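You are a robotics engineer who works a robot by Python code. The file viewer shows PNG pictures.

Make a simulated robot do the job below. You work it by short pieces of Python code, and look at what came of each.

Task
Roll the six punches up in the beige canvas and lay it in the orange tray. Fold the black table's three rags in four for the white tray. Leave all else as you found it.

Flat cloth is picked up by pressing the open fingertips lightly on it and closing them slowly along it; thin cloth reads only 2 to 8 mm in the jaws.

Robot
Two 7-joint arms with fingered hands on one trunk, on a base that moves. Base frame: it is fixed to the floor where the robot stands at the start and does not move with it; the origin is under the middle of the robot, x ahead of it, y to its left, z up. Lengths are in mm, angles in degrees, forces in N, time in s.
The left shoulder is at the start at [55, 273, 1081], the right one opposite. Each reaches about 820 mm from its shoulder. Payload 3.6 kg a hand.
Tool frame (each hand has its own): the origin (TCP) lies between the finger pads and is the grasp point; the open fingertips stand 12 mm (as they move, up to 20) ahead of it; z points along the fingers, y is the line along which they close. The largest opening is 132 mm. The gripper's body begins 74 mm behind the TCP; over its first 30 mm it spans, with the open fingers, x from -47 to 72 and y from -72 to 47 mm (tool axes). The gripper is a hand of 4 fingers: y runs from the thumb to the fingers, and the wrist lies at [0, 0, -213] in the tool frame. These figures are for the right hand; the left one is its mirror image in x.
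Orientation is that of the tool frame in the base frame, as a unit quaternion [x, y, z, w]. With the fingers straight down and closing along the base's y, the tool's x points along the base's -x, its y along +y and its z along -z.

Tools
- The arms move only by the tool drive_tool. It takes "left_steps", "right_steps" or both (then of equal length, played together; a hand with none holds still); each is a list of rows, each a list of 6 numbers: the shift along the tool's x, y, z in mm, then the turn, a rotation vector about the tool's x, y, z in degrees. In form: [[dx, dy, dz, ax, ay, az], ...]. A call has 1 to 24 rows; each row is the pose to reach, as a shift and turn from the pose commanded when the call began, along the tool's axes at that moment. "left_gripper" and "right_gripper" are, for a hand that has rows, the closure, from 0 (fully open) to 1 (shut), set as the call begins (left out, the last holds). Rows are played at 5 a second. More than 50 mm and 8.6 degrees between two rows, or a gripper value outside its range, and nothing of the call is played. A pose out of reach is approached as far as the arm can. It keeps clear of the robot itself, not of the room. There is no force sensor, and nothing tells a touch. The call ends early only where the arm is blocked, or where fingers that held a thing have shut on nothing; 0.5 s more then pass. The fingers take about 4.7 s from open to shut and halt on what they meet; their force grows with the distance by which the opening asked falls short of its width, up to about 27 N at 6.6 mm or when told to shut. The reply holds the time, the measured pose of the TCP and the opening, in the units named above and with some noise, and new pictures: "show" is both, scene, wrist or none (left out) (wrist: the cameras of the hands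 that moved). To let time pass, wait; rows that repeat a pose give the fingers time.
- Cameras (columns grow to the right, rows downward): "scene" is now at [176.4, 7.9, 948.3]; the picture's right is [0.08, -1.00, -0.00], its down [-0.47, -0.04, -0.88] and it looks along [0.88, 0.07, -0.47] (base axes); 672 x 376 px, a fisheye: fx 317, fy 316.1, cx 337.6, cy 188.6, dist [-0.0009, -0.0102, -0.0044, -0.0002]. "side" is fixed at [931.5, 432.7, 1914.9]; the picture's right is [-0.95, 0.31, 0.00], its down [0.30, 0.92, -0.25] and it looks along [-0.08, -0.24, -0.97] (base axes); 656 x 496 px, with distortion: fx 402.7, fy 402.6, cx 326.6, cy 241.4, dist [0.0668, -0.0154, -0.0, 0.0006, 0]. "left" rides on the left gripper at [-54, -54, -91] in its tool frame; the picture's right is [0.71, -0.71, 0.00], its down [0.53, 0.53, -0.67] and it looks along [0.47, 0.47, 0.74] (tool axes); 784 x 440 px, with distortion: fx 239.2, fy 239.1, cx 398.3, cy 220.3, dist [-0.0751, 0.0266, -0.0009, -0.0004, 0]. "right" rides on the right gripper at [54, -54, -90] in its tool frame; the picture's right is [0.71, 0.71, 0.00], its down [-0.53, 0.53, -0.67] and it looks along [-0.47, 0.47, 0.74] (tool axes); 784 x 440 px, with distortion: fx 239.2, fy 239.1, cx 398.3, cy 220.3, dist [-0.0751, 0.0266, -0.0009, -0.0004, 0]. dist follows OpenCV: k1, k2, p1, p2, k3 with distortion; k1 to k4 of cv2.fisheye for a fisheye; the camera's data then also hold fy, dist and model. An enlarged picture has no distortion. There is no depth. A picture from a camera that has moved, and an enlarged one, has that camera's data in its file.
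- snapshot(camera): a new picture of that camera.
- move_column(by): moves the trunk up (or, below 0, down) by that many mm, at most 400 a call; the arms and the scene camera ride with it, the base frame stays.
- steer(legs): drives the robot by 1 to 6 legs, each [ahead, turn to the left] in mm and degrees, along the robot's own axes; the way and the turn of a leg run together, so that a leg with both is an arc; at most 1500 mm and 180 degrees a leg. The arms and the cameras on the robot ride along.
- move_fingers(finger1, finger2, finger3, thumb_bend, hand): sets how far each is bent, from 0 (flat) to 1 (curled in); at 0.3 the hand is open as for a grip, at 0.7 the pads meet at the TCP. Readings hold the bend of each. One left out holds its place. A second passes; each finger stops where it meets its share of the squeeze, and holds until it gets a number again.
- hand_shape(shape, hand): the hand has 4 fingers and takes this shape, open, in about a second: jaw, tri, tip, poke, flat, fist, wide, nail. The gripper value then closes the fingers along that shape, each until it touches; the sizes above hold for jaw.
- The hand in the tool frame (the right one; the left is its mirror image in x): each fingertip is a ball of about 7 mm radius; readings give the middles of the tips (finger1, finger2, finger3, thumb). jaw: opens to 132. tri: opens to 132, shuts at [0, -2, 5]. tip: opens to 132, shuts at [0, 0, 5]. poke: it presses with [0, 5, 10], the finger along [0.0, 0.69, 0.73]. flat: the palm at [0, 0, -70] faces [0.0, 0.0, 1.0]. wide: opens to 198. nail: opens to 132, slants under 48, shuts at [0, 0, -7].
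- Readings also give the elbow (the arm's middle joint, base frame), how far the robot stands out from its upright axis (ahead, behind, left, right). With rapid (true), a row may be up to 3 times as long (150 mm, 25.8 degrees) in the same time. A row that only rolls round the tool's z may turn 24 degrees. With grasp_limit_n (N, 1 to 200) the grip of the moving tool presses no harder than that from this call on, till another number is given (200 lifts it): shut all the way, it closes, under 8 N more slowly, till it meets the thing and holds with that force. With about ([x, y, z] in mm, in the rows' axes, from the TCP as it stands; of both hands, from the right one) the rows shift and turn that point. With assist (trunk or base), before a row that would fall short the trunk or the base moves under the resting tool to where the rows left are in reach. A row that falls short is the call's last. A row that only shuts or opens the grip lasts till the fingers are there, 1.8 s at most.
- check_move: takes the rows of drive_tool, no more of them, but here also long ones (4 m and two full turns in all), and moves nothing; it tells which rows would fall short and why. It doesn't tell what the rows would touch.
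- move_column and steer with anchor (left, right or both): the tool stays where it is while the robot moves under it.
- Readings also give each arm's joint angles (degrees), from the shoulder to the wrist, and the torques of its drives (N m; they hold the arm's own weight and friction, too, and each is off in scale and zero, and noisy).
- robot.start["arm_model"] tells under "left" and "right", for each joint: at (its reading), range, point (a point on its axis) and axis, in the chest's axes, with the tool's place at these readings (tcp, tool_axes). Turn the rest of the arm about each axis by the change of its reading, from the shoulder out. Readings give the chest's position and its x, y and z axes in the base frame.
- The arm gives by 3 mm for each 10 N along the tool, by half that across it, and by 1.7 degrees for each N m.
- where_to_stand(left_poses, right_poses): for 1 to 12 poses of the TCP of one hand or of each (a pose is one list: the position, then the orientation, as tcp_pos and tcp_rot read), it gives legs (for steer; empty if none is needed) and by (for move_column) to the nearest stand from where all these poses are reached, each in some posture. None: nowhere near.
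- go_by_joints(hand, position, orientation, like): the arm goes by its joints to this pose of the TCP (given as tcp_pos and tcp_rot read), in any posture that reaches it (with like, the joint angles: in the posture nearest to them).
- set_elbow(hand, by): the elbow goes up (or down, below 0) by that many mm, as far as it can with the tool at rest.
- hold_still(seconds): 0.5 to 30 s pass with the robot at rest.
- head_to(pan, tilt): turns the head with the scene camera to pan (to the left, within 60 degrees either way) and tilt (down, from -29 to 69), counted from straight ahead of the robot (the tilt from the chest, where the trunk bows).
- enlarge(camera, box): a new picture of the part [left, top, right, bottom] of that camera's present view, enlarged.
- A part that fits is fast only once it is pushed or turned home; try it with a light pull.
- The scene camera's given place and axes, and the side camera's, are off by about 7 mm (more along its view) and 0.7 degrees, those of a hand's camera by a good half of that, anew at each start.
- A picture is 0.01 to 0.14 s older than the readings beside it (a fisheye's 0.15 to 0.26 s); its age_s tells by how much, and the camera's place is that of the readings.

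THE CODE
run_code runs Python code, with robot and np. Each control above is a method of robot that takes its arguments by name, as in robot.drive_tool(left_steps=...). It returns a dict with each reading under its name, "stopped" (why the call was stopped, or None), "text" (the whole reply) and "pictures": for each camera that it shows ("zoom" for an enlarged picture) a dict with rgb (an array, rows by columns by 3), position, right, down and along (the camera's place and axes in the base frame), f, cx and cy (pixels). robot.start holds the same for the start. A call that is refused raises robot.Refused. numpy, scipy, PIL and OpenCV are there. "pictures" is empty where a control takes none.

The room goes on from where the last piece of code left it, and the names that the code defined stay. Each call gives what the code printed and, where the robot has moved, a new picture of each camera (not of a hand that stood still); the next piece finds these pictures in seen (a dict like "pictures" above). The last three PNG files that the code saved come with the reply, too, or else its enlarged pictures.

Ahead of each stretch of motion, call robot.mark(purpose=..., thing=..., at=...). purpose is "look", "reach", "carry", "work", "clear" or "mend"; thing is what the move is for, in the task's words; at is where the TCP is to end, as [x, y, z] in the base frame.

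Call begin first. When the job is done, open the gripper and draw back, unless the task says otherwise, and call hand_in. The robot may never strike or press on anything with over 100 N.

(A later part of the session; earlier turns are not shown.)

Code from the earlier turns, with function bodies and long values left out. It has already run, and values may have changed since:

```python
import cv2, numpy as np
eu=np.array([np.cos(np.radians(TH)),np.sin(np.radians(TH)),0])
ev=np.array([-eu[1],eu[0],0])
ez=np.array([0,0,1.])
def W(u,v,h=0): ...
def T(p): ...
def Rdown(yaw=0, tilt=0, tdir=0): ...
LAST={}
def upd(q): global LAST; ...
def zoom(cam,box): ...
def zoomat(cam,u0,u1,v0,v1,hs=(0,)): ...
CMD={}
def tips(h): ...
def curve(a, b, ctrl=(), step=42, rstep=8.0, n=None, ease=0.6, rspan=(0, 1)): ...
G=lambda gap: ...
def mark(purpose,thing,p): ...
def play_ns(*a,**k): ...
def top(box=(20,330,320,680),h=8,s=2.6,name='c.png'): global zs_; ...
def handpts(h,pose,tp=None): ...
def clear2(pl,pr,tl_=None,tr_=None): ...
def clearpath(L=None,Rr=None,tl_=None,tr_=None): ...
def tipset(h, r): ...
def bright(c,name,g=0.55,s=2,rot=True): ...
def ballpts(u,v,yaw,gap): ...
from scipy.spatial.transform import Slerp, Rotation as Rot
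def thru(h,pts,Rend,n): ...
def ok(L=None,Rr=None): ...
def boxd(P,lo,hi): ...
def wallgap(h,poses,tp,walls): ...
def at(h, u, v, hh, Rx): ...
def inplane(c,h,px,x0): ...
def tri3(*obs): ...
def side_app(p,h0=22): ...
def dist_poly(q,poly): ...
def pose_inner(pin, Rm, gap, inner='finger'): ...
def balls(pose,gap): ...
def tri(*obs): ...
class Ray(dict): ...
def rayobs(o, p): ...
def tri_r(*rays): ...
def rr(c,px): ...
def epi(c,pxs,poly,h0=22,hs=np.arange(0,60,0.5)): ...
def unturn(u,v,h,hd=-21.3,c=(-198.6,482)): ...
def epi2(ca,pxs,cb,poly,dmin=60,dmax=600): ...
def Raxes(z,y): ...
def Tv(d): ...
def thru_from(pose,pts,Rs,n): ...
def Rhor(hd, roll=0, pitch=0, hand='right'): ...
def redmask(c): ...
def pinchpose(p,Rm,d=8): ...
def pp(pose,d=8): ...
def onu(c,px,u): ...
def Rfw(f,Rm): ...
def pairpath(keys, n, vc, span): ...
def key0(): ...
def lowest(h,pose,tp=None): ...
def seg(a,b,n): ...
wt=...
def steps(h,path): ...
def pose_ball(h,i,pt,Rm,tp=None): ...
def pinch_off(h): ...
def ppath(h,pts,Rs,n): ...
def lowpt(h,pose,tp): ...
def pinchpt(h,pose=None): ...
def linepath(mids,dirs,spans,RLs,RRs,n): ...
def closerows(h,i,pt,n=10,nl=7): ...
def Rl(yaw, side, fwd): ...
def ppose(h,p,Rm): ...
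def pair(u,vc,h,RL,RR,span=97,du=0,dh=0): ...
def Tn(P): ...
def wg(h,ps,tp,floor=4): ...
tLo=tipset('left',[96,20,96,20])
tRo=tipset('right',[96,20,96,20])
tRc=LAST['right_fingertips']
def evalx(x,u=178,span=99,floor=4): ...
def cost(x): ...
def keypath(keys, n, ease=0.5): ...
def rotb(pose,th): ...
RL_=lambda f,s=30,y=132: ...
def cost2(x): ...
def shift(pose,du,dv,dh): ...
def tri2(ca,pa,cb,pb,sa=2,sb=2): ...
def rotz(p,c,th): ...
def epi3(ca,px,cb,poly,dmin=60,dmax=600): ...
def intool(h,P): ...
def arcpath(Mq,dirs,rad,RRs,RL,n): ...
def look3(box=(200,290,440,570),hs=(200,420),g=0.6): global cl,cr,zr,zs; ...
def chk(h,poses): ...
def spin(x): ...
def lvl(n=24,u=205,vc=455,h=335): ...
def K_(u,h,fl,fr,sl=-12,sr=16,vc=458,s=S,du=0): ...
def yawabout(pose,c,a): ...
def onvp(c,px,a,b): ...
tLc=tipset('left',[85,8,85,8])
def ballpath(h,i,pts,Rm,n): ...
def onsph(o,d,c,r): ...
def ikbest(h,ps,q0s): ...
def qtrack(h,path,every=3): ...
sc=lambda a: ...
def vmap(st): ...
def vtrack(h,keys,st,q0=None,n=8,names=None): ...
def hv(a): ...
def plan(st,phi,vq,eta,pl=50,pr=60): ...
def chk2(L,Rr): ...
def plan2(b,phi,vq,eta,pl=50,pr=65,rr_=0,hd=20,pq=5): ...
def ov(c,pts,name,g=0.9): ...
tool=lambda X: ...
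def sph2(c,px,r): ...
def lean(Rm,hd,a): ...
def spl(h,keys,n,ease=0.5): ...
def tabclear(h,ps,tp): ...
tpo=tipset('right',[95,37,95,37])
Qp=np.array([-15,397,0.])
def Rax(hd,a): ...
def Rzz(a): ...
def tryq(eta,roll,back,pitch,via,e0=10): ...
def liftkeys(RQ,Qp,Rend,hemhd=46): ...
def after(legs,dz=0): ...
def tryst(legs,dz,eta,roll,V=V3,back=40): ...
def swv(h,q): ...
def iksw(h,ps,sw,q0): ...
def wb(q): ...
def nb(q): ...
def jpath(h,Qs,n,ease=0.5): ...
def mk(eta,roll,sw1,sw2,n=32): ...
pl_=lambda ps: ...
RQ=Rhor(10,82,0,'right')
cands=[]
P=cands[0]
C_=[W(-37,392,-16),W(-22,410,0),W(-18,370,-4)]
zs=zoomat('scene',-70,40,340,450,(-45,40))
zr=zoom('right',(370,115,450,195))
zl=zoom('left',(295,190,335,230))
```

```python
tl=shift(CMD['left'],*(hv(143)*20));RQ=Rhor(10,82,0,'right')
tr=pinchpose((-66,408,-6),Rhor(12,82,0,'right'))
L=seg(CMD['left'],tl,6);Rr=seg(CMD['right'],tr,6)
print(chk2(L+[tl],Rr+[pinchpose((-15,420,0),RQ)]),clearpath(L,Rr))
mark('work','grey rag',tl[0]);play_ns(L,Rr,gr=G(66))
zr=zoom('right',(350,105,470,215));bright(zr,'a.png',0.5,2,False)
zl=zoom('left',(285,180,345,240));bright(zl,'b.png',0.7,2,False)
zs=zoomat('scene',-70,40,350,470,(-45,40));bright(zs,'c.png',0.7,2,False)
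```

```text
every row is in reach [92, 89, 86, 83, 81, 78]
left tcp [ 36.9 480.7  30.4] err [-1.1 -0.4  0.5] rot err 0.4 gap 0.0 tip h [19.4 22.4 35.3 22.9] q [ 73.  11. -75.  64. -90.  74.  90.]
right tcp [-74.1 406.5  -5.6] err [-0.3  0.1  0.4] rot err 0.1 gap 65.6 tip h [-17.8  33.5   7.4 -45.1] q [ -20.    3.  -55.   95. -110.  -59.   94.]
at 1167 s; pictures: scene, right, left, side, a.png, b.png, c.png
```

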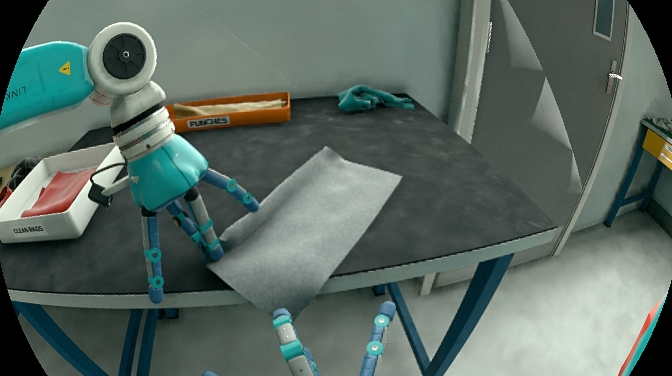

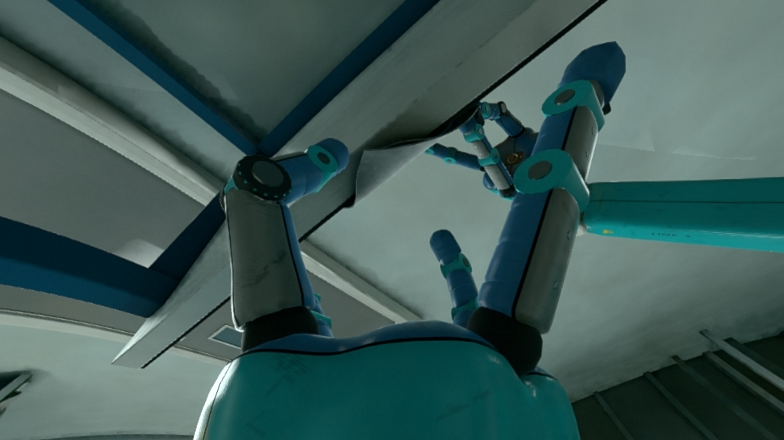

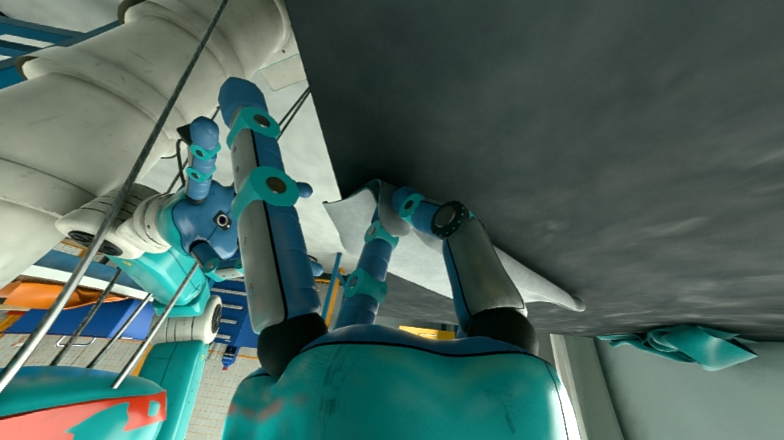

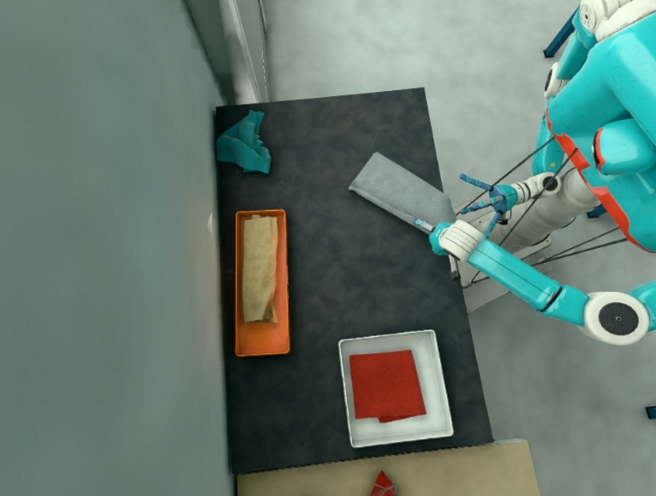

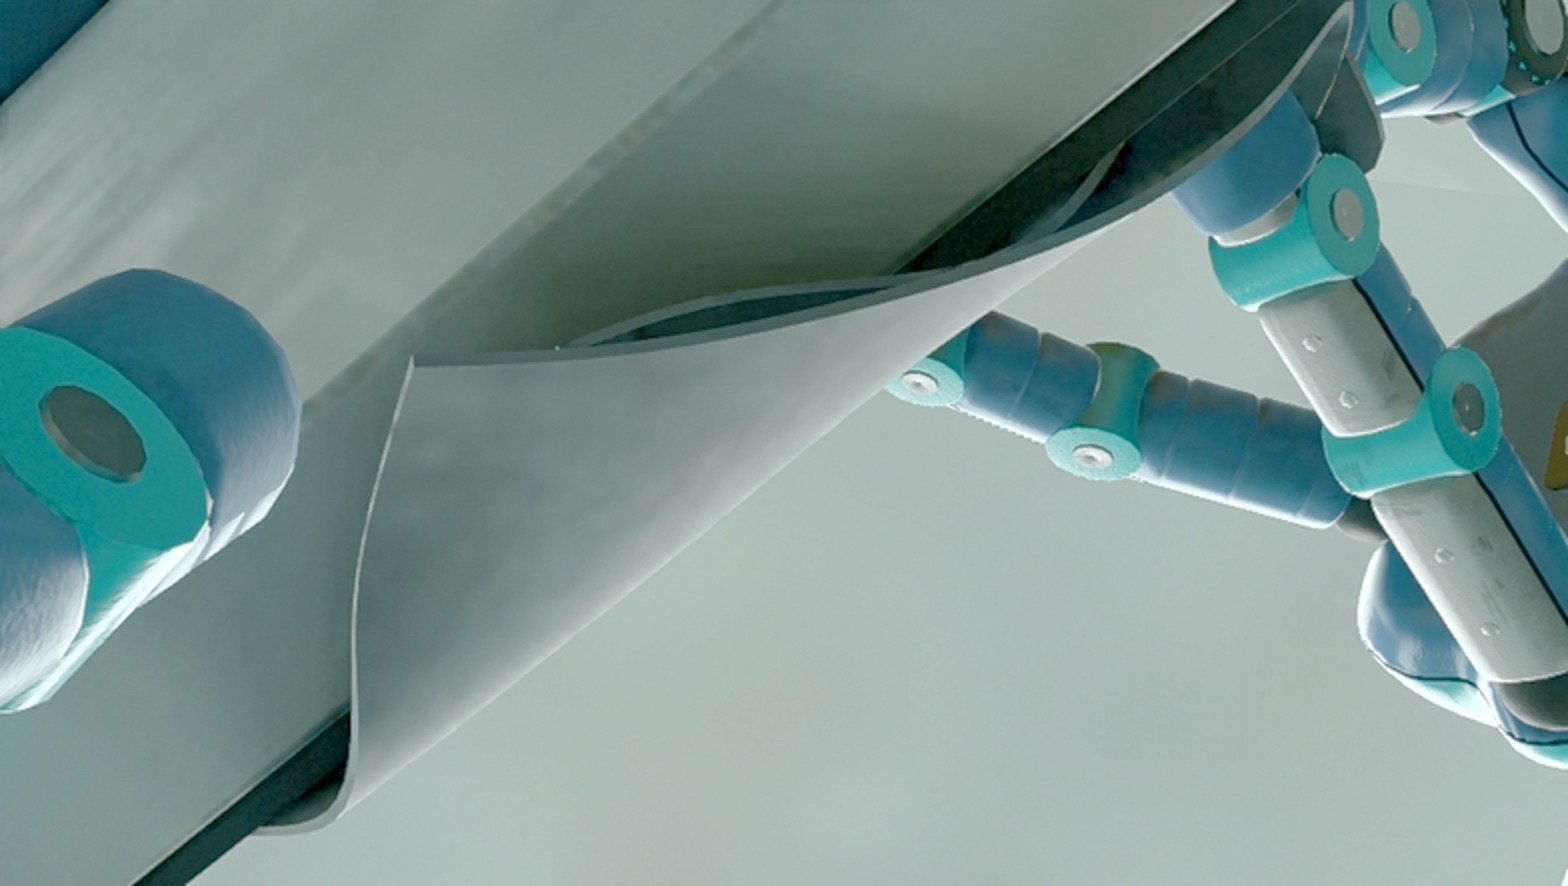

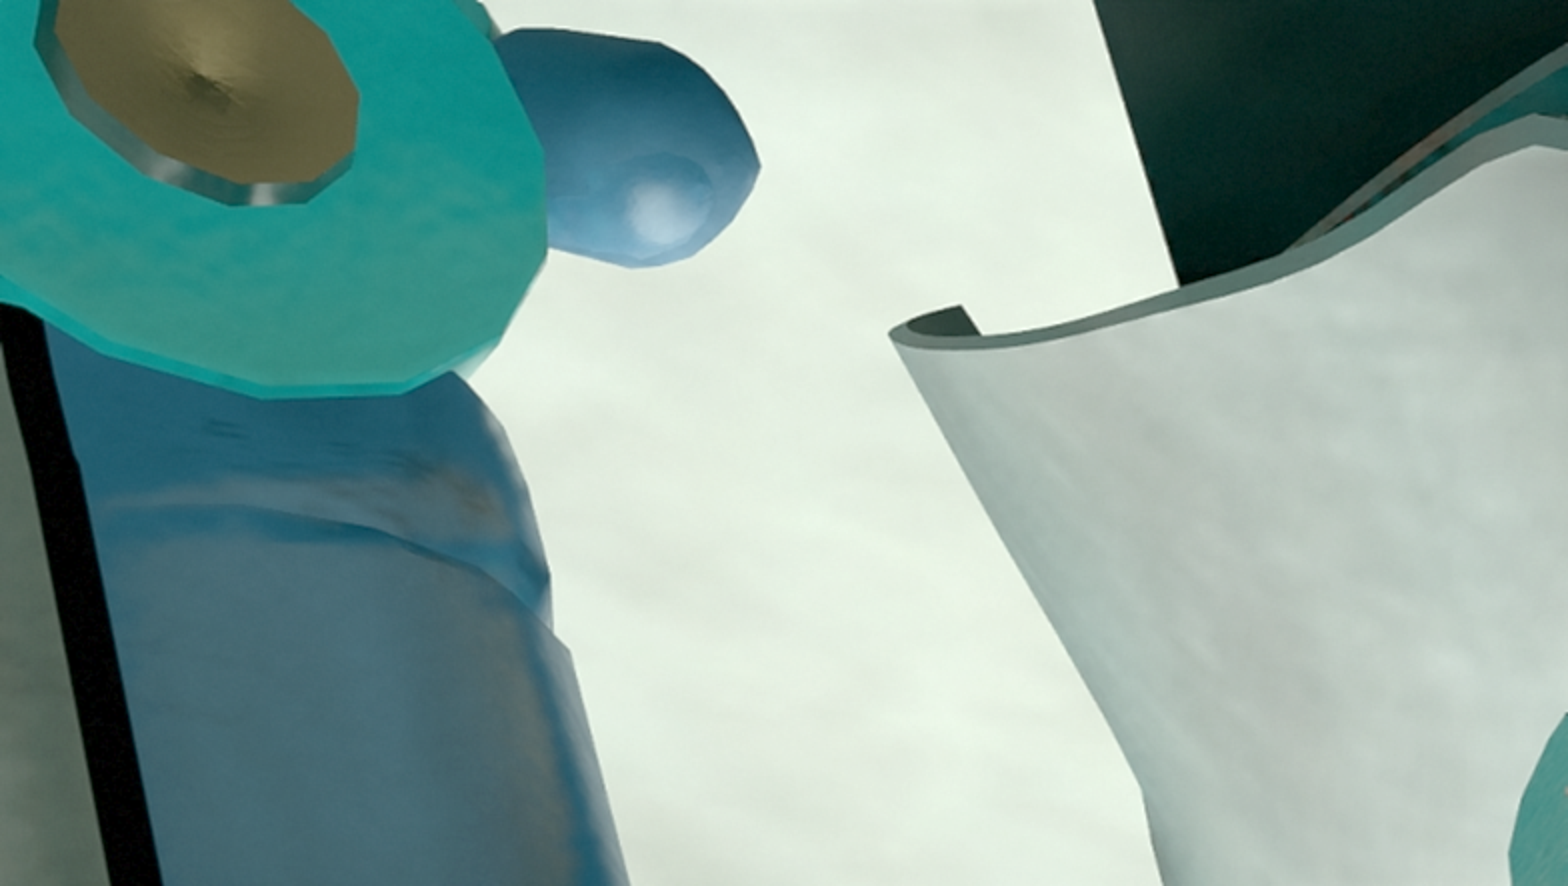

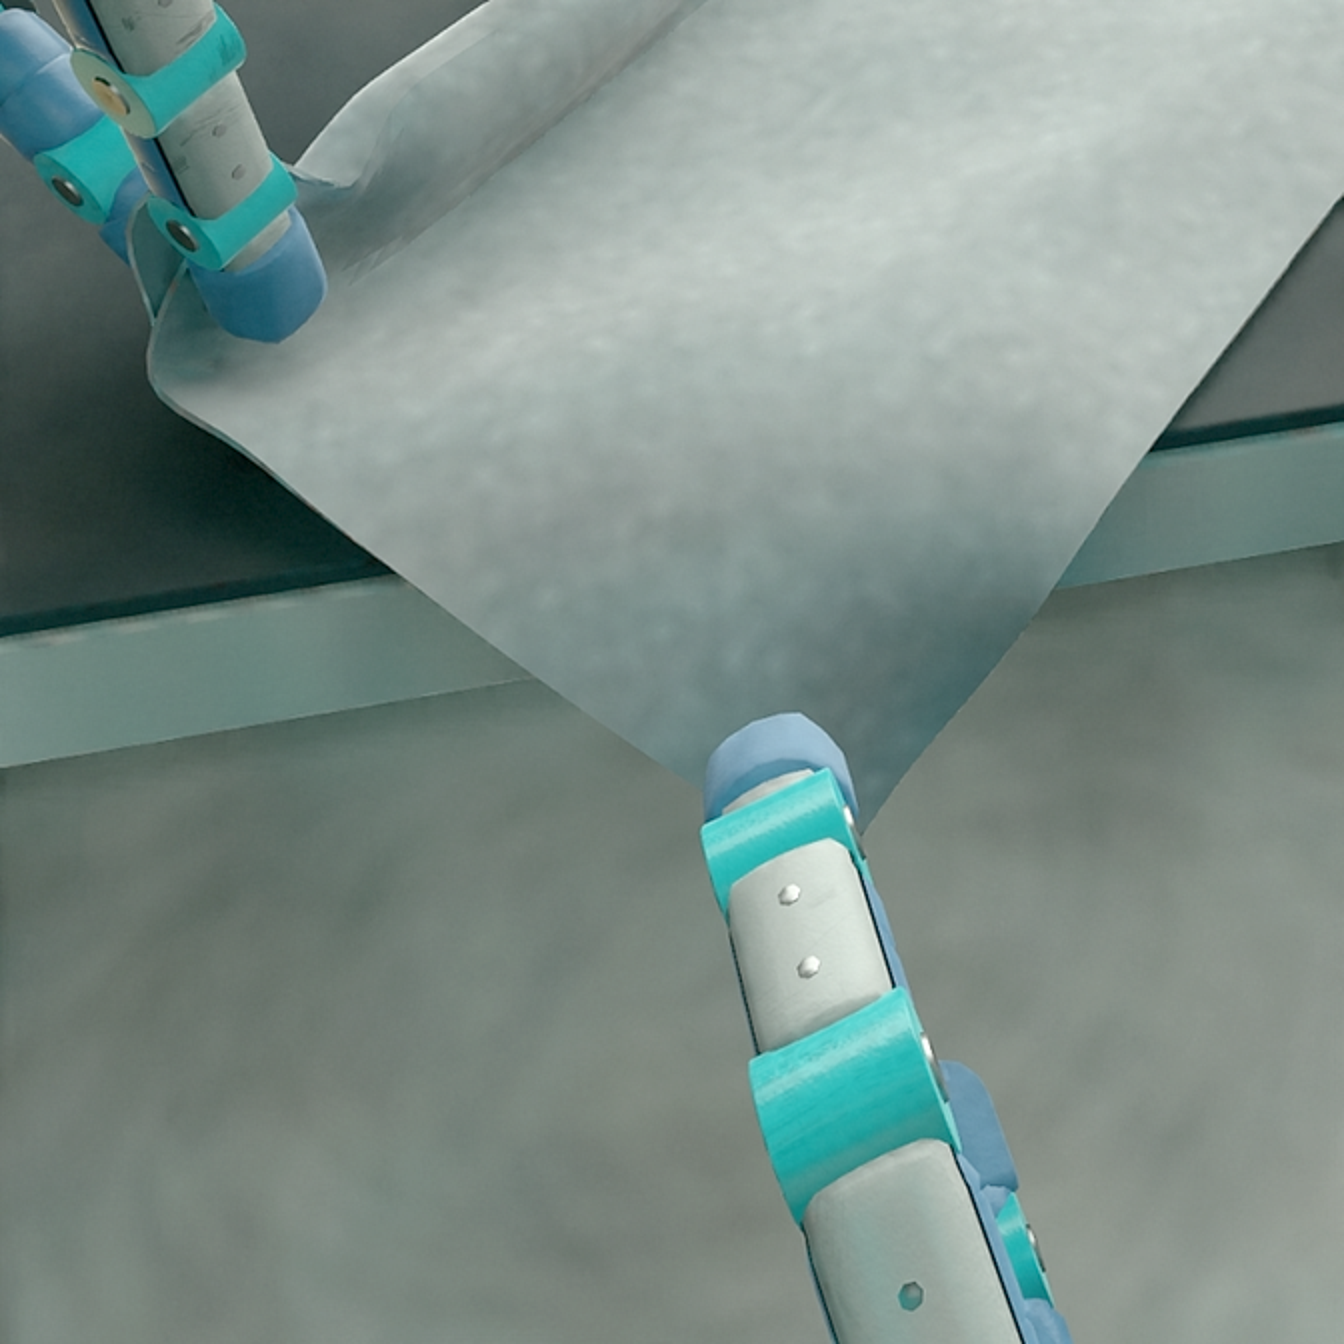

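```python
print('top corner',tri2(zr,(412,359),zl,(962,307)))
def onu(c,px,u=-3):
    o,d=rr(c,(px[0]/2,px[1]/2));o_,d_=T(o),np.array([d@eu,d@ev,d@ez]);return (o_+(u-o_[0])/d_[0]*d_).round(1)
for nm,px in [('top free',(255,828)),('bottom hem',(1125,145)),('edge',(1300,12))]: print(nm,onu(zr,px))
for u in (-20,-26,-32,-38): print('bottom corner',onu(zr,(557,348),u),'top',onu(zr,(412,359),u))
print('scene: hem',onu(zs,(385,563),-3),'free',onu(zs,(1165,435),-3))
print(T(tips('right')))
```

```text
top corner (array([-33.3, 405.9, -28.4]), [2.8, 2.8])
top free [ -3.  356.5   2.7]
bottom hem [ -3.  463.7   4.6]
edge [ -3.  481.9   5.2]
bottom corner [-20.  414.6 -20.4] top [-20.  405.  -27.4]
bottom corner [-26.  415.3 -22.2] top [-26. 406. -29.]
bottom corner [-32.  416.  -24.1] top [-32.  407.1 -30.6]
bottom corner [-38.  416.7 -26. ] top [-38.  408.2 -32.2]
scene: hem [ -3.  458.4  -1.6] free [ -3.  351.8  -1. ]
[[-99.2 495.1 -17.8]
 [-70.5 412.7  33.5]
 [-62.1 314.7   7.4]
 [-68.3 402.6 -45.1]]
at 1167 s; pictures: none, as the robot has not moved
```

```python
a=pinchpose((-14,417,-7),RQ);b=pinchpose((-19,417,1),RQ)
Rr=curve(CMD['right'],a,ctrl=[pinchpose((-40,414,-11),RQ)[0]],n=6)
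Rc=seg(a,b,9)+[b]*2
print(chk2(None,Rr+[b]),[int(tabclear('right',x,LAST['right_fingertips'])) for x in Rr],min(clearpath(None,Rr)))
mark('reach','grey rag',b[0]);play_ns(None,Rr)
zr=zoom('right',(300,110,480,270));bright(zr,'a.png',0.5,2,False)
```

```text
every row is in reach [43, 35, 27, 18, 9, 2] 36
right tcp [-21.8 416.3  -6.7] err [0.1 0.6 0.3] rot err 0.1 gap 65.6 tip h [-19.   32.4   6.3 -46.2] q [ -14.    0.  -50.   91. -106.  -57.   92.]
at 1169 s; pictures: scene, right, side, a.png
```

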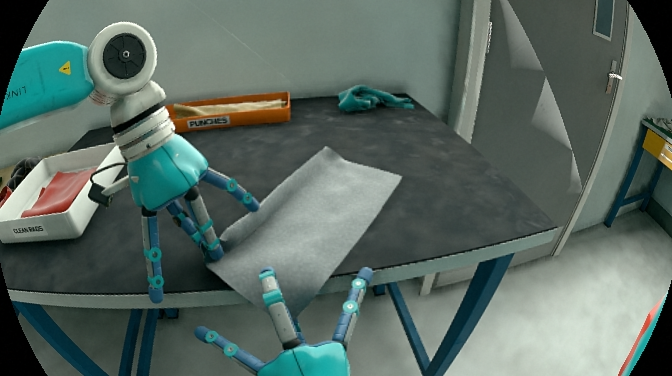

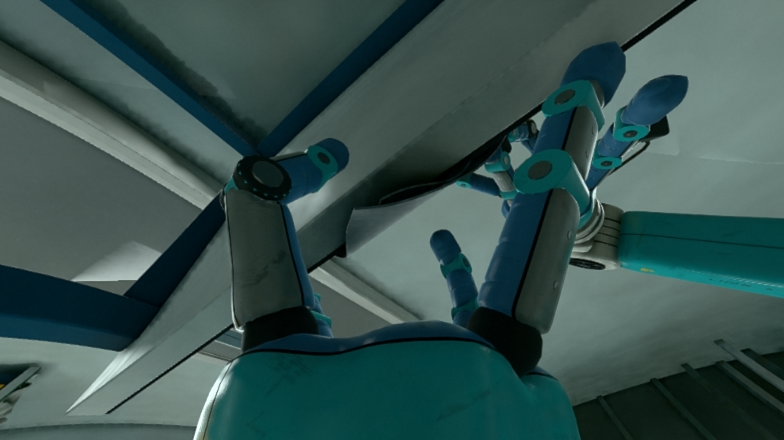

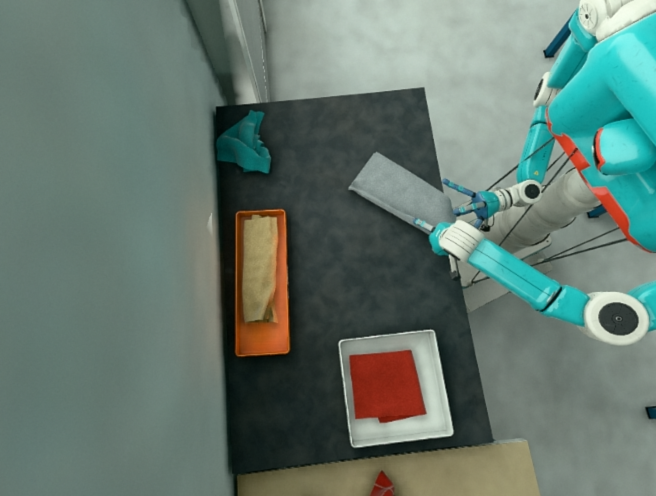

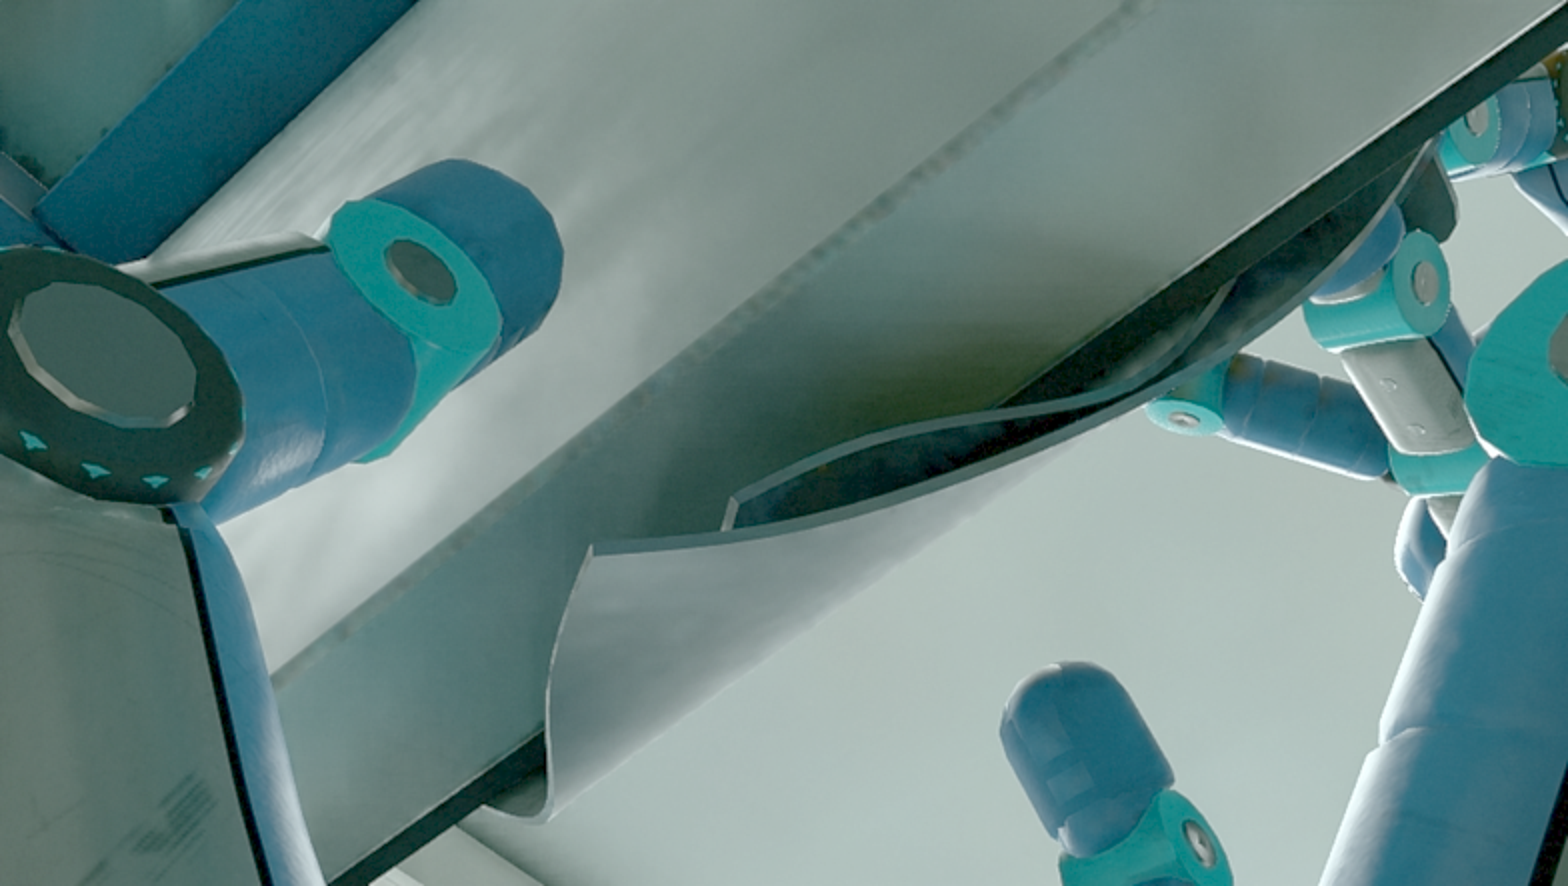

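```python
for u in (-20,-26,-32): print('bottom corner',onu(zr,(733,498),u),'top',onu(zr,(591,546),u-6))
us=[-14,-14,-14,-14,-14,-14,-15,-16,-17,-18,-19,-19,-19,-19];hs=[-5,-3,-1,0,1,1,1,1,1,1,1,1,1,1]
Rc=[pinchpose((u,417.5,h),RQ) for u,h in zip(us,hs)]
play_ns(None,Rc,gr=1);print(pinchpt('right'),LAST['right_fingertips'])
zr=zoom('right',(300,130,480,290));bright(zr,'a.png',0.5,2,False)
zs=zoomat('scene',-70,50,360,490,(-20,40));bright(zs,'b.png',0.7,2,False)
```

```text
bottom corner [-20.  413.4 -18.1] top [-26.  403.1 -25.7]
bottom corner [-26.  415.3 -21.1] top [-32.  405.8 -28.5]
bottom corner [-32.  417.3 -24.2] top [-38.  408.5 -31.2]
right tcp [-27.1 416.1   1. ] err [-0.2 -0.1  0. ] rot err 0.1 gap 0.0 tip h [-11.1   7.9  13.2  -4.8] q [ -15.    0.  -50.   93. -106.  -57.   90.]
[-18.7 418.    1.5] [[89.9, 0.4, -3.5], [0.6, 7.0, 9.2], [-86.3, 0.2, -0.6], [0.2, -5.8, 7.5]]
at 1172 s; pictures: scene, right, side, a.png, b.png
```

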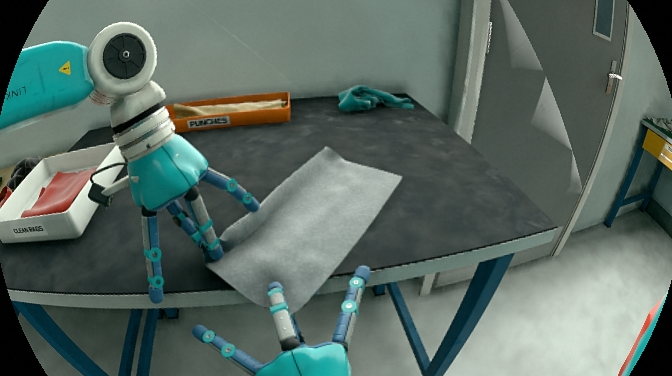

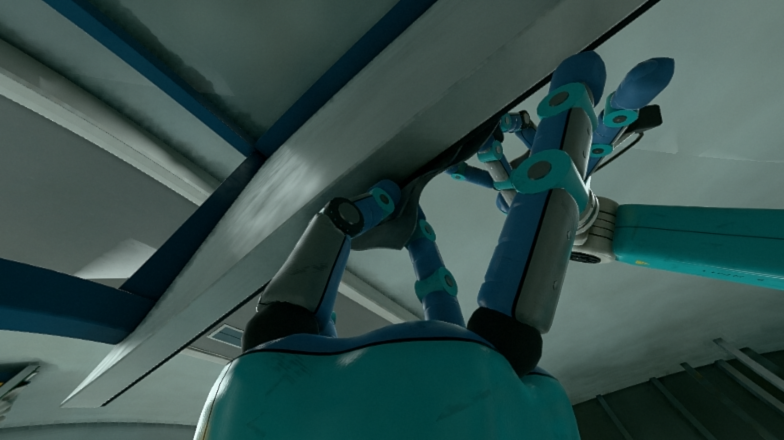

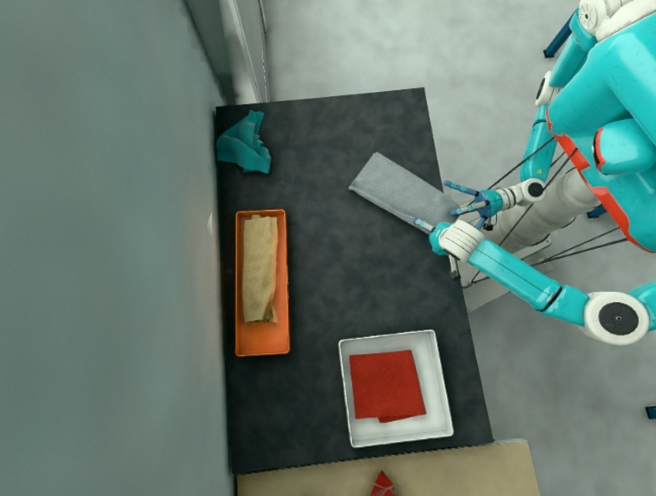

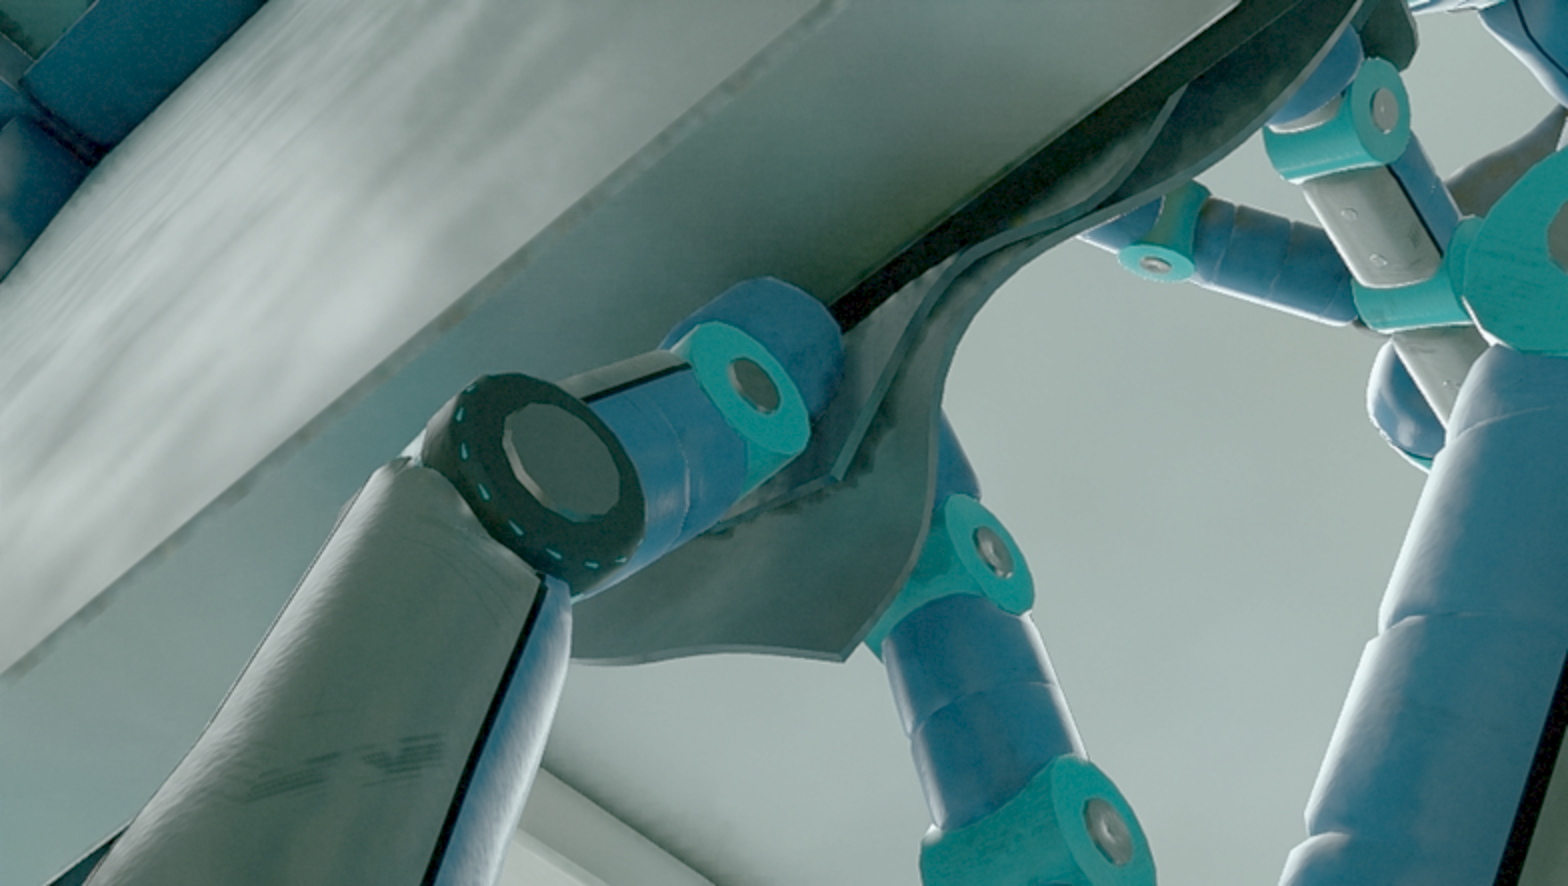

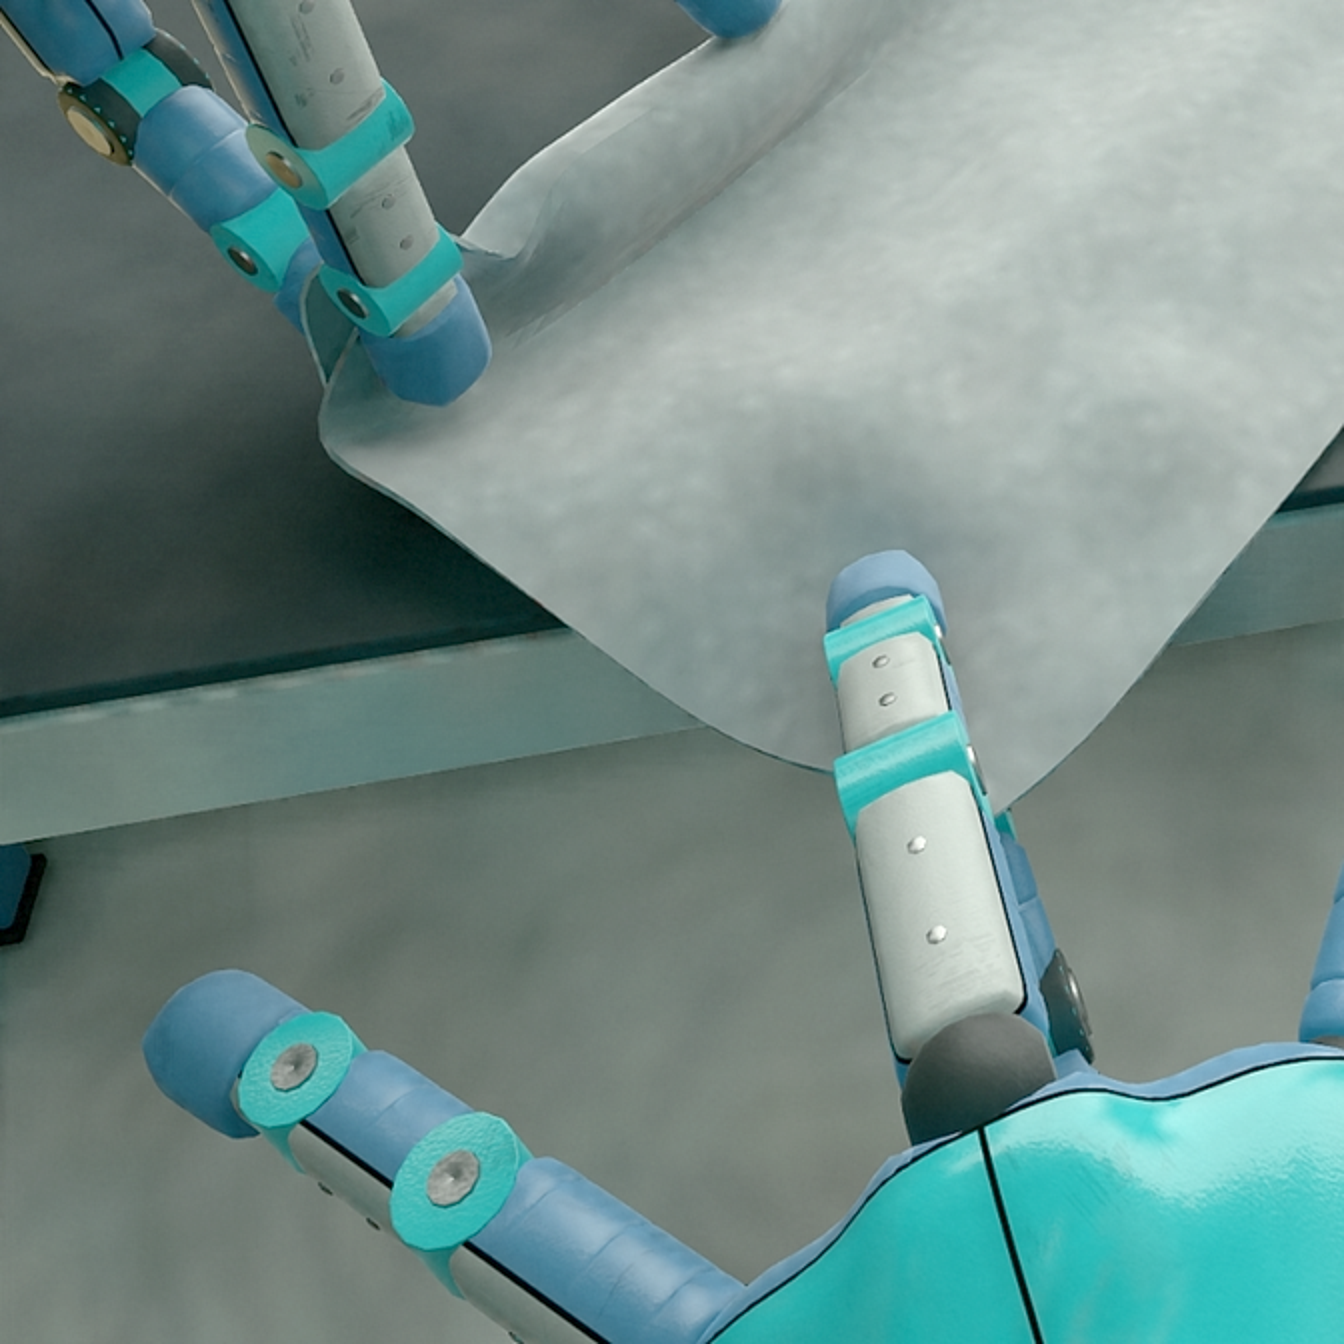

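```python
print(wt);print(tLc,tRc,tLo,tRo)
tLc=LAST['left_fingertips'];tRc=LAST['right_fingertips']
tLo=tipset('left',[93,23,96,23]);tRo=tipset('right',[93,23,96,23])
from scipy.optimize import minimize
def opt(x0,u,span,floor,bnds,hh):
    def f(x):
        e=evalx(list(x)+[hh],u,span,floor);return -min(e[0],e[1],e[2])-0.02*sum(np.minimum(e,25))
    r=minimize(f,x0,method='Powell',bounds=bnds,options=dict(maxfev=500,xtol=0.5,ftol=0.01))
    return r.x.round(0),np.round(evalx(list(r.x)+[hh],u,span,floor),1)
for hh in (62,72):
  for yl0,yb in ((228,(205,250)),):
    for yr0,rb in ((-90,(-95,-85)),(-100,(-115,-65)),(-75,(-115,-65))):
        print(hh,opt([yl0,yr0,20,25,10,5,828],252,100,22,[yb,rb,(5,35),(15,40),(-15,30),(-15,30),(812,845)],hh))
top((80,360,690,970),15,3,'a.png')
```

```text
[(array([ 98, 714,   0]), array([334, 718,  47])), (array([ 98, 947,   0]), array([334, 951,  47])), (array([ 98, 714,   0]), array([102, 951,  47])), (array([330, 714,   0]), array([334, 951,  47]))]
[[-85, 0, np.float64(-1.0)], [0, 8, np.float64(5.315151515151515)], [85, 0, np.float64(-1.0)], [0, -8, np.float64(5.315151515151515)]] [[83.1, -0.1, 0.5], [-0.2, 6.0, 9.9], [-74.3, -0.5, 3.8], [0.3, -6.0, 7.5]] [[-96, 0, np.float64(-9.25)], [0, 20, np.float64(5.787878787878788)], [96, 0, np.float64(-9.25)], [0, -20, np.float64(5.787878787878788)]] [[96, 0, np.float64(-9.25)], [0, 20, np.float64(5.787878787878788)], [-96, 0, np.float64(-9.25)], [0, -20, np.float64(5.787878787878788)]]
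62 (array([206., -85.,  13.,  20.,  17.,  29., 823.]), array([16. , 20. , 13.3]))
62 (array([220., -73.,  19.,  16.,  25.,   8., 819.]), array([19.4, 19.1, 18.4]))
62 (array([205., -68.,  22.,  15.,  20.,   7., 814.]), array([20.3, 19.8, 19.9]))
72 (array([225., -85.,  11.,  20.,   8.,   6., 815.]), array([17.4, 25.1, 17.5]))
72 (array([236., -88.,   5.,  18.,  11.,   5., 813.]), array([13.9, 25.4, 21.2]))
72 (array([212., -81.,  13.,  17.,  10.,  13., 820.]), array([18.6, 23.1, 25. ]))
at 1172 s; pictures: a.png
```

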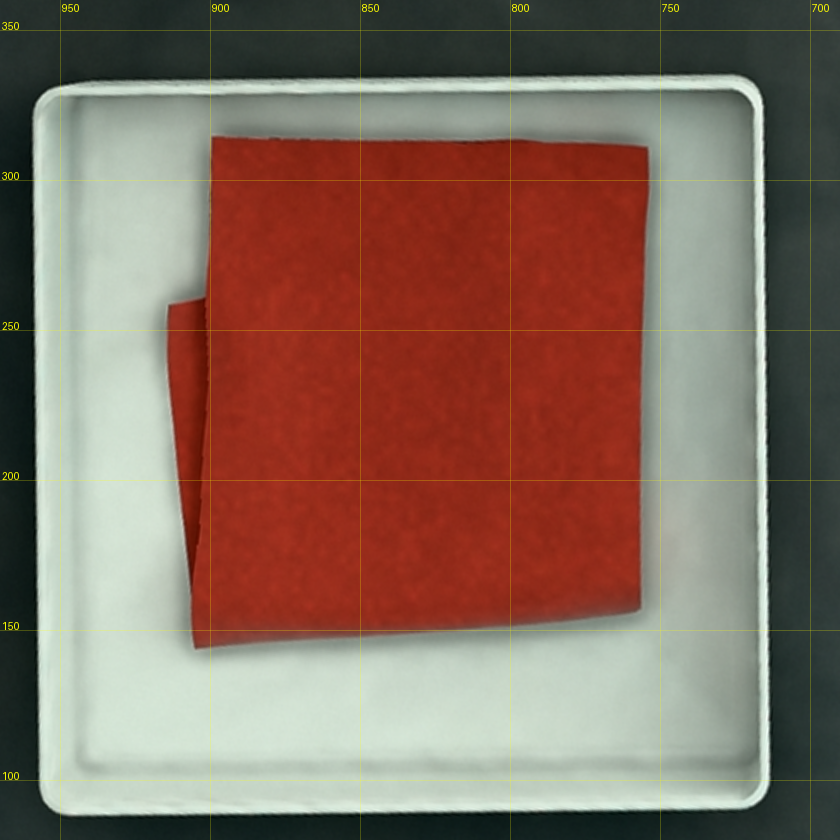

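```python
RLt=Rl(220,-15,12);RRt=Rl(-85,24,8)
for vc in (820,826,832): print(vc,np.round(evalx((220,-85,15,24,12,8,vc,66),252,99,22)))
def Rlh(yaw,tilt,tdir): return Rdown(yaw,tilt,tdir)
R1=Rax(46,26)*RQ;R2=Rzz(12)*Rax(46,70)*RQ;R3=Slerp([0,1],Rot.concatenate([Rzz(30)*Rax(46,90)*RQ,RRt]))(0.45)
L,Rr=linepath([(16,441,40),(36,430,85),(72,422,155),(108,428,240),(128,440,318)],[hv(47)+[0,0,0.1],hv(50),hv(59),hv(76),hv(90)],[85,88,92,96,98],
   [Rlh(142,18,248),Rlh(156,19,250),Rlh(180,19,262),Rlh(203,19,285),RLt],[Rax(46,9)*RQ,R1,R2,R3,RRt],26)
print(steps('left',L),steps('right',Rr),chk2(L[1::2],Rr[1::2]));print(clearpath(L,Rr));print([int(tabclear('right',x,tRc)) for x in Rr[:14]],[int(tabclear('left',x,tLc)) for x in L[:6]])
qtrack('right',Rr,5);qtrack('left',L,5)
```

```text
820 [15. 19.  7.]
826 [15. 19.  7.]
832 [15. 16.  7.]
(np.float64(15.5), np.float64(4.7)) (np.float64(17.4), np.float64(9.0)) every row is in reach
[30, 26, 22, 19, 15, 13, 11, 10, 12, 14, 16, 21, 25, 23, 22, 21, 21, 21, 21, 19, 18, 18, 17, 15, 14, 14]
[8, 9, 14, 20, 26, 32, 40, 50, 63, 68, 74, 81, 90, 105] [16, 22, 29, 36, 45, 55]
right 4 [-16. 404.  52.] [-22.  -2. -46. 112. -88. -47.  76.] 0.1 elbow [-379.  121.   76.] wrist [-223.  364.   83.]
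right 9 [ 17. 386. 118.] [-16.  -6. -35. 136. -32. -62.  45.] 0.0 elbow [-348.  143.   68.] wrist [-158.  309.  210.]
right 14 [ 62. 375. 190.] [  17.   -9.    2.  139.   16. -109.   42.] 0.0 elbow [-186.  210.   83.] wrist [-33. 243. 327.]
right 19 [101. 377. 261.] [  43.   24.   -2.  119.   60. -113.   70.] 0.2 elbow [-12. 116. 186.] wrist [ 70. 251. 429.]
right 24 [123. 386. 317.] [  61.   36.  -15.  106.   72. -113.   74.] 0.3 elbow [ 42. 108. 292.] wrist [ 96. 294. 507.]
right 25 [126. 387. 325.] [  64.   37.  -17.  103.   74. -113.   73.] 0.2 elbow [ 47. 109. 308.] wrist [ 99. 301. 518.]
left 4 [ 52. 471.  64.] [ 77.   9. -72.  59. -87.  77.  97.] 0.2 elbow [-152.  709.  305.] wrist [ 76. 534. 266.]
left 9 [ 79. 464. 122.] [ 83.   8. -69.  54. -84.  80. 115.] 0.0 elbow [-142.  694.  338.] wrist [ 97. 531. 323.]
left 14 [107. 468. 193.] [ 90.  10. -66.  52. -82.  82. 136.] 0.0 elbow [-137.  693.  379.] wrist [106. 537. 395.]
left 19 [121. 480. 263.] [ 96.  14. -64.  55. -82.  83. 156.] 0.2 elbow [-140.  704.  419.] wrist [ 98. 546. 464.]
left 24 [126. 490. 317.] [101.  17. -64.  56. -82.  84. 168.] 0.1 elbow [-145.  709.  453.] wrist [ 86. 547. 519.]
left 25 [126. 492. 326.] [102.  17. -64.  56. -82.  85. 170.] 0.1 elbow [-146.  709.  458.] wrist [ 84. 547. 527.]
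at 1172 s; pictures: scene, side
```

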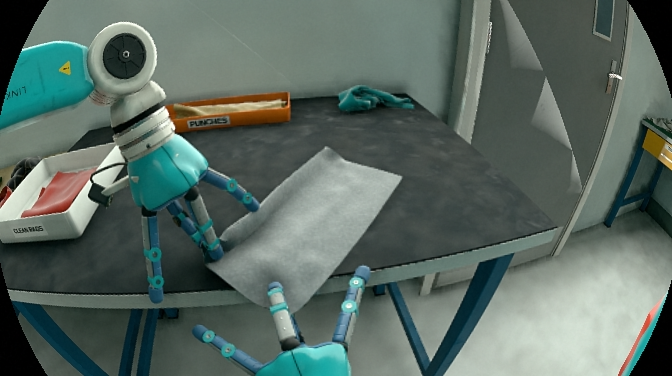

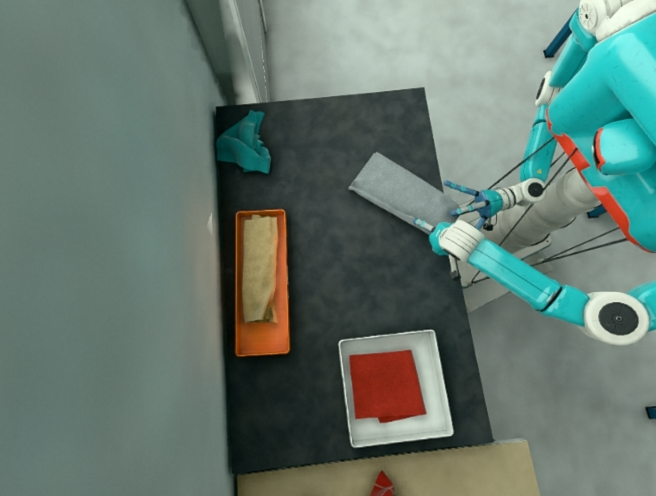

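```python
RLh=Rl(210,-17,12);RRh=Rl(-90,30,8)
R3=Slerp([0,1],Rot.concatenate([Rzz(28)*Rax(46,90)*RQ,RRh]))(0.45)
L,Rr=linepath([(16,441,40),(36,432,85),(72,430,155),(106,452,240),(122,490,318)],[hv(47)+[0,0,0.1],hv(50),hv(58),hv(73),hv(86)],[85,88,92,96,98],
   [Rlh(142,19,246),Rlh(156,21,248),Rlh(178,21,260),Rlh(197,20,283),RLh],[Rax(46,9)*RQ,R1,R2,R3,RRh],30)
print(steps('left',L),steps('right',Rr));r=chk2(L[1::2],Rr[1::2]);print(r);cl_=clearpath(L,Rr);print(cl_)
if r.startswith('every') and min(cl_)>=8 and steps('right',Rr)[1]<8.6:
    mark('carry','grey rag',Rr[-1][0]);play_ns(L,Rr);print(T(LAST['right_elbow']),T(LAST['left_elbow']))
    upd(robot.head_to(pan=-4,tilt=14))
    zs=zoomat('scene',100,140,390,590,(20,380));bright(zs,'a.png',0.7,2,False)
```

```text
(np.float64(13.9), np.float64(3.8)) (np.float64(15.1), np.float64(8.0))
every row is in reach
[31, 27, 24, 21, 17, 14, 12, 11, 11, 13, 15, 18, 21, 26, 28, 27, 27, 27, 27, 27, 25, 22, 20, 17, 15, 13, 11, 9, 8, 7]
at 1172 s; pictures: scene, side
```

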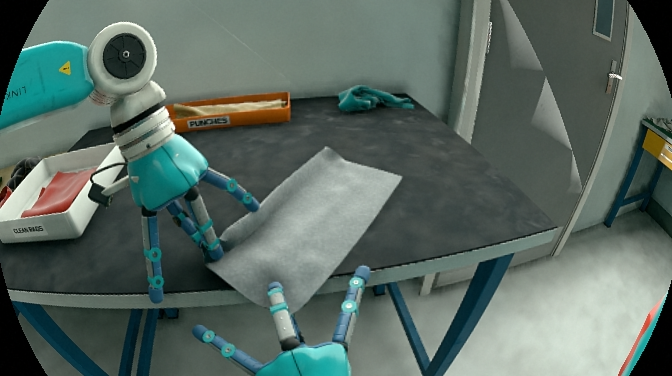

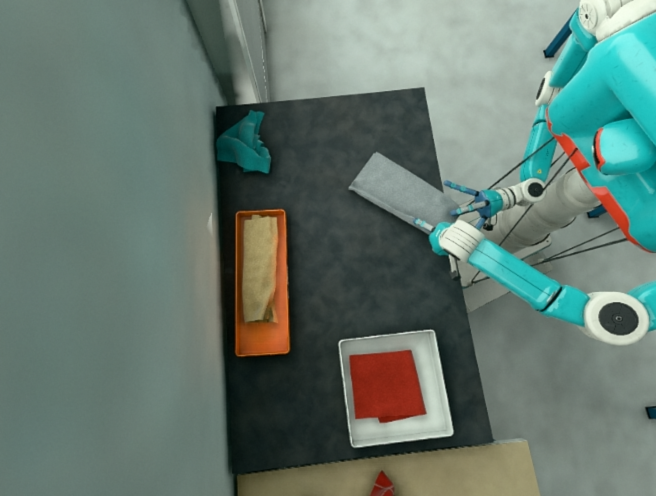

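```python
best=None
for yl in (205,212,218):
  for sl in (14,20,26):
    for yr in (-90,-84,-78):
      for sr in (22,27):
        a,b=pair(122,490,318,Rl(yl,-sl,12),Rl(yr,sr,8),98,du=4);c=clear2(a,b)[0]
        if c>15: print(yl,sl,yr,sr,round(c),end=' | ')
RLh=Rl(212,-20,12);RRh=Rl(-82,25,8)
R3=Slerp([0,1],Rot.concatenate([Rzz(28)*Rax(46,90)*RQ,RRh]))(0.45)
L,Rr=linepath([(16,441,40),(36,432,85),(72,430,155),(106,452,240),(122,490,318)],[hv(47)+[0,0,0.1],hv(50),hv(58),hv(73),hv(88)],[85,88,92,96,98],
   [Rlh(142,19,246),Rlh(156,21,248),Rlh(178,21,260),Rlh(197,21,283),RLh],[Rax(46,9)*RQ,R1,R2,R3,RRh],31)
print(steps('left',L),steps('right',Rr));r=chk2(L[::2],Rr[::2]);print(r);cl_=clearpath(L,Rr);print(cl_)
if r.startswith('every') and min(cl_)>=10 and steps('right',Rr)[1]<8.6:
    mark('carry','grey rag',Rr[-1][0]);play_ns(L,Rr);print(T(LAST['right_elbow']),T(LAST['left_elbow']))
    upd(robot.head_to(pan=-4,tilt=14))
    zs=zoomat('scene',100,140,390,590,(20,380));bright(zs,'a.png',0.7,2,False)
```

```text
205 14 -78 22 18 | 205 14 -78 27 18 | 205 20 -78 22 19 | 205 20 -78 27 20 | 205 26 -78 22 20 | 205 26 -78 27 21 | 212 14 -78 22 15 | 212 20 -84 22 15 | 212 20 -84 27 15 | 212 20 -78 22 18 | 212 20 -78 27 17 | 212 26 -84 22 15 | 212 26 -84 27 16 | 212 26 -78 22 20 | 212 26 -78 27 21 | 218 14 -84 22 18 | 218 14 -84 27 18 | 218 20 -84 22 19 | 218 20 -84 27 19 | 218 26 -84 22 19 | 218 26 -84 27 21 | 218 26 -78 22 17 | 218 26 -78 27 16 | (np.float64(13.4), np.float64(3.7)) (np.float64(14.6), np.float64(7.8))
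every row is in reach
[31, 28, 24, 21, 18, 15, 13, 11, 10, 12, 14, 16, 19, 23, 28, 27, 26, 25, 25, 24, 24, 25, 23, 22, 21, 20, 20, 19, 19, 18, 18]
left tcp [121.8 540.  326.4] err [-0.4 -2.2  1. ] rot err 0.5 gap 0.0 tip h [325.  320.4 322.7 318.5] q [ 97.  26. -61.  63. -79.  83. 158.]
right tcp [118.4 437.8 326.2] err [-0.4  0.8  1. ] rot err 0.3 gap 0.0 tip h [352.3 319.5 292.7 318.4] q [  67.   28.  -18.  100.   67. -114.   72.]
[ 45.4 157.8 304.9] [-159.5  761.4  448. ]
at 1181 s; pictures: scene, right, left, side, a.png
```

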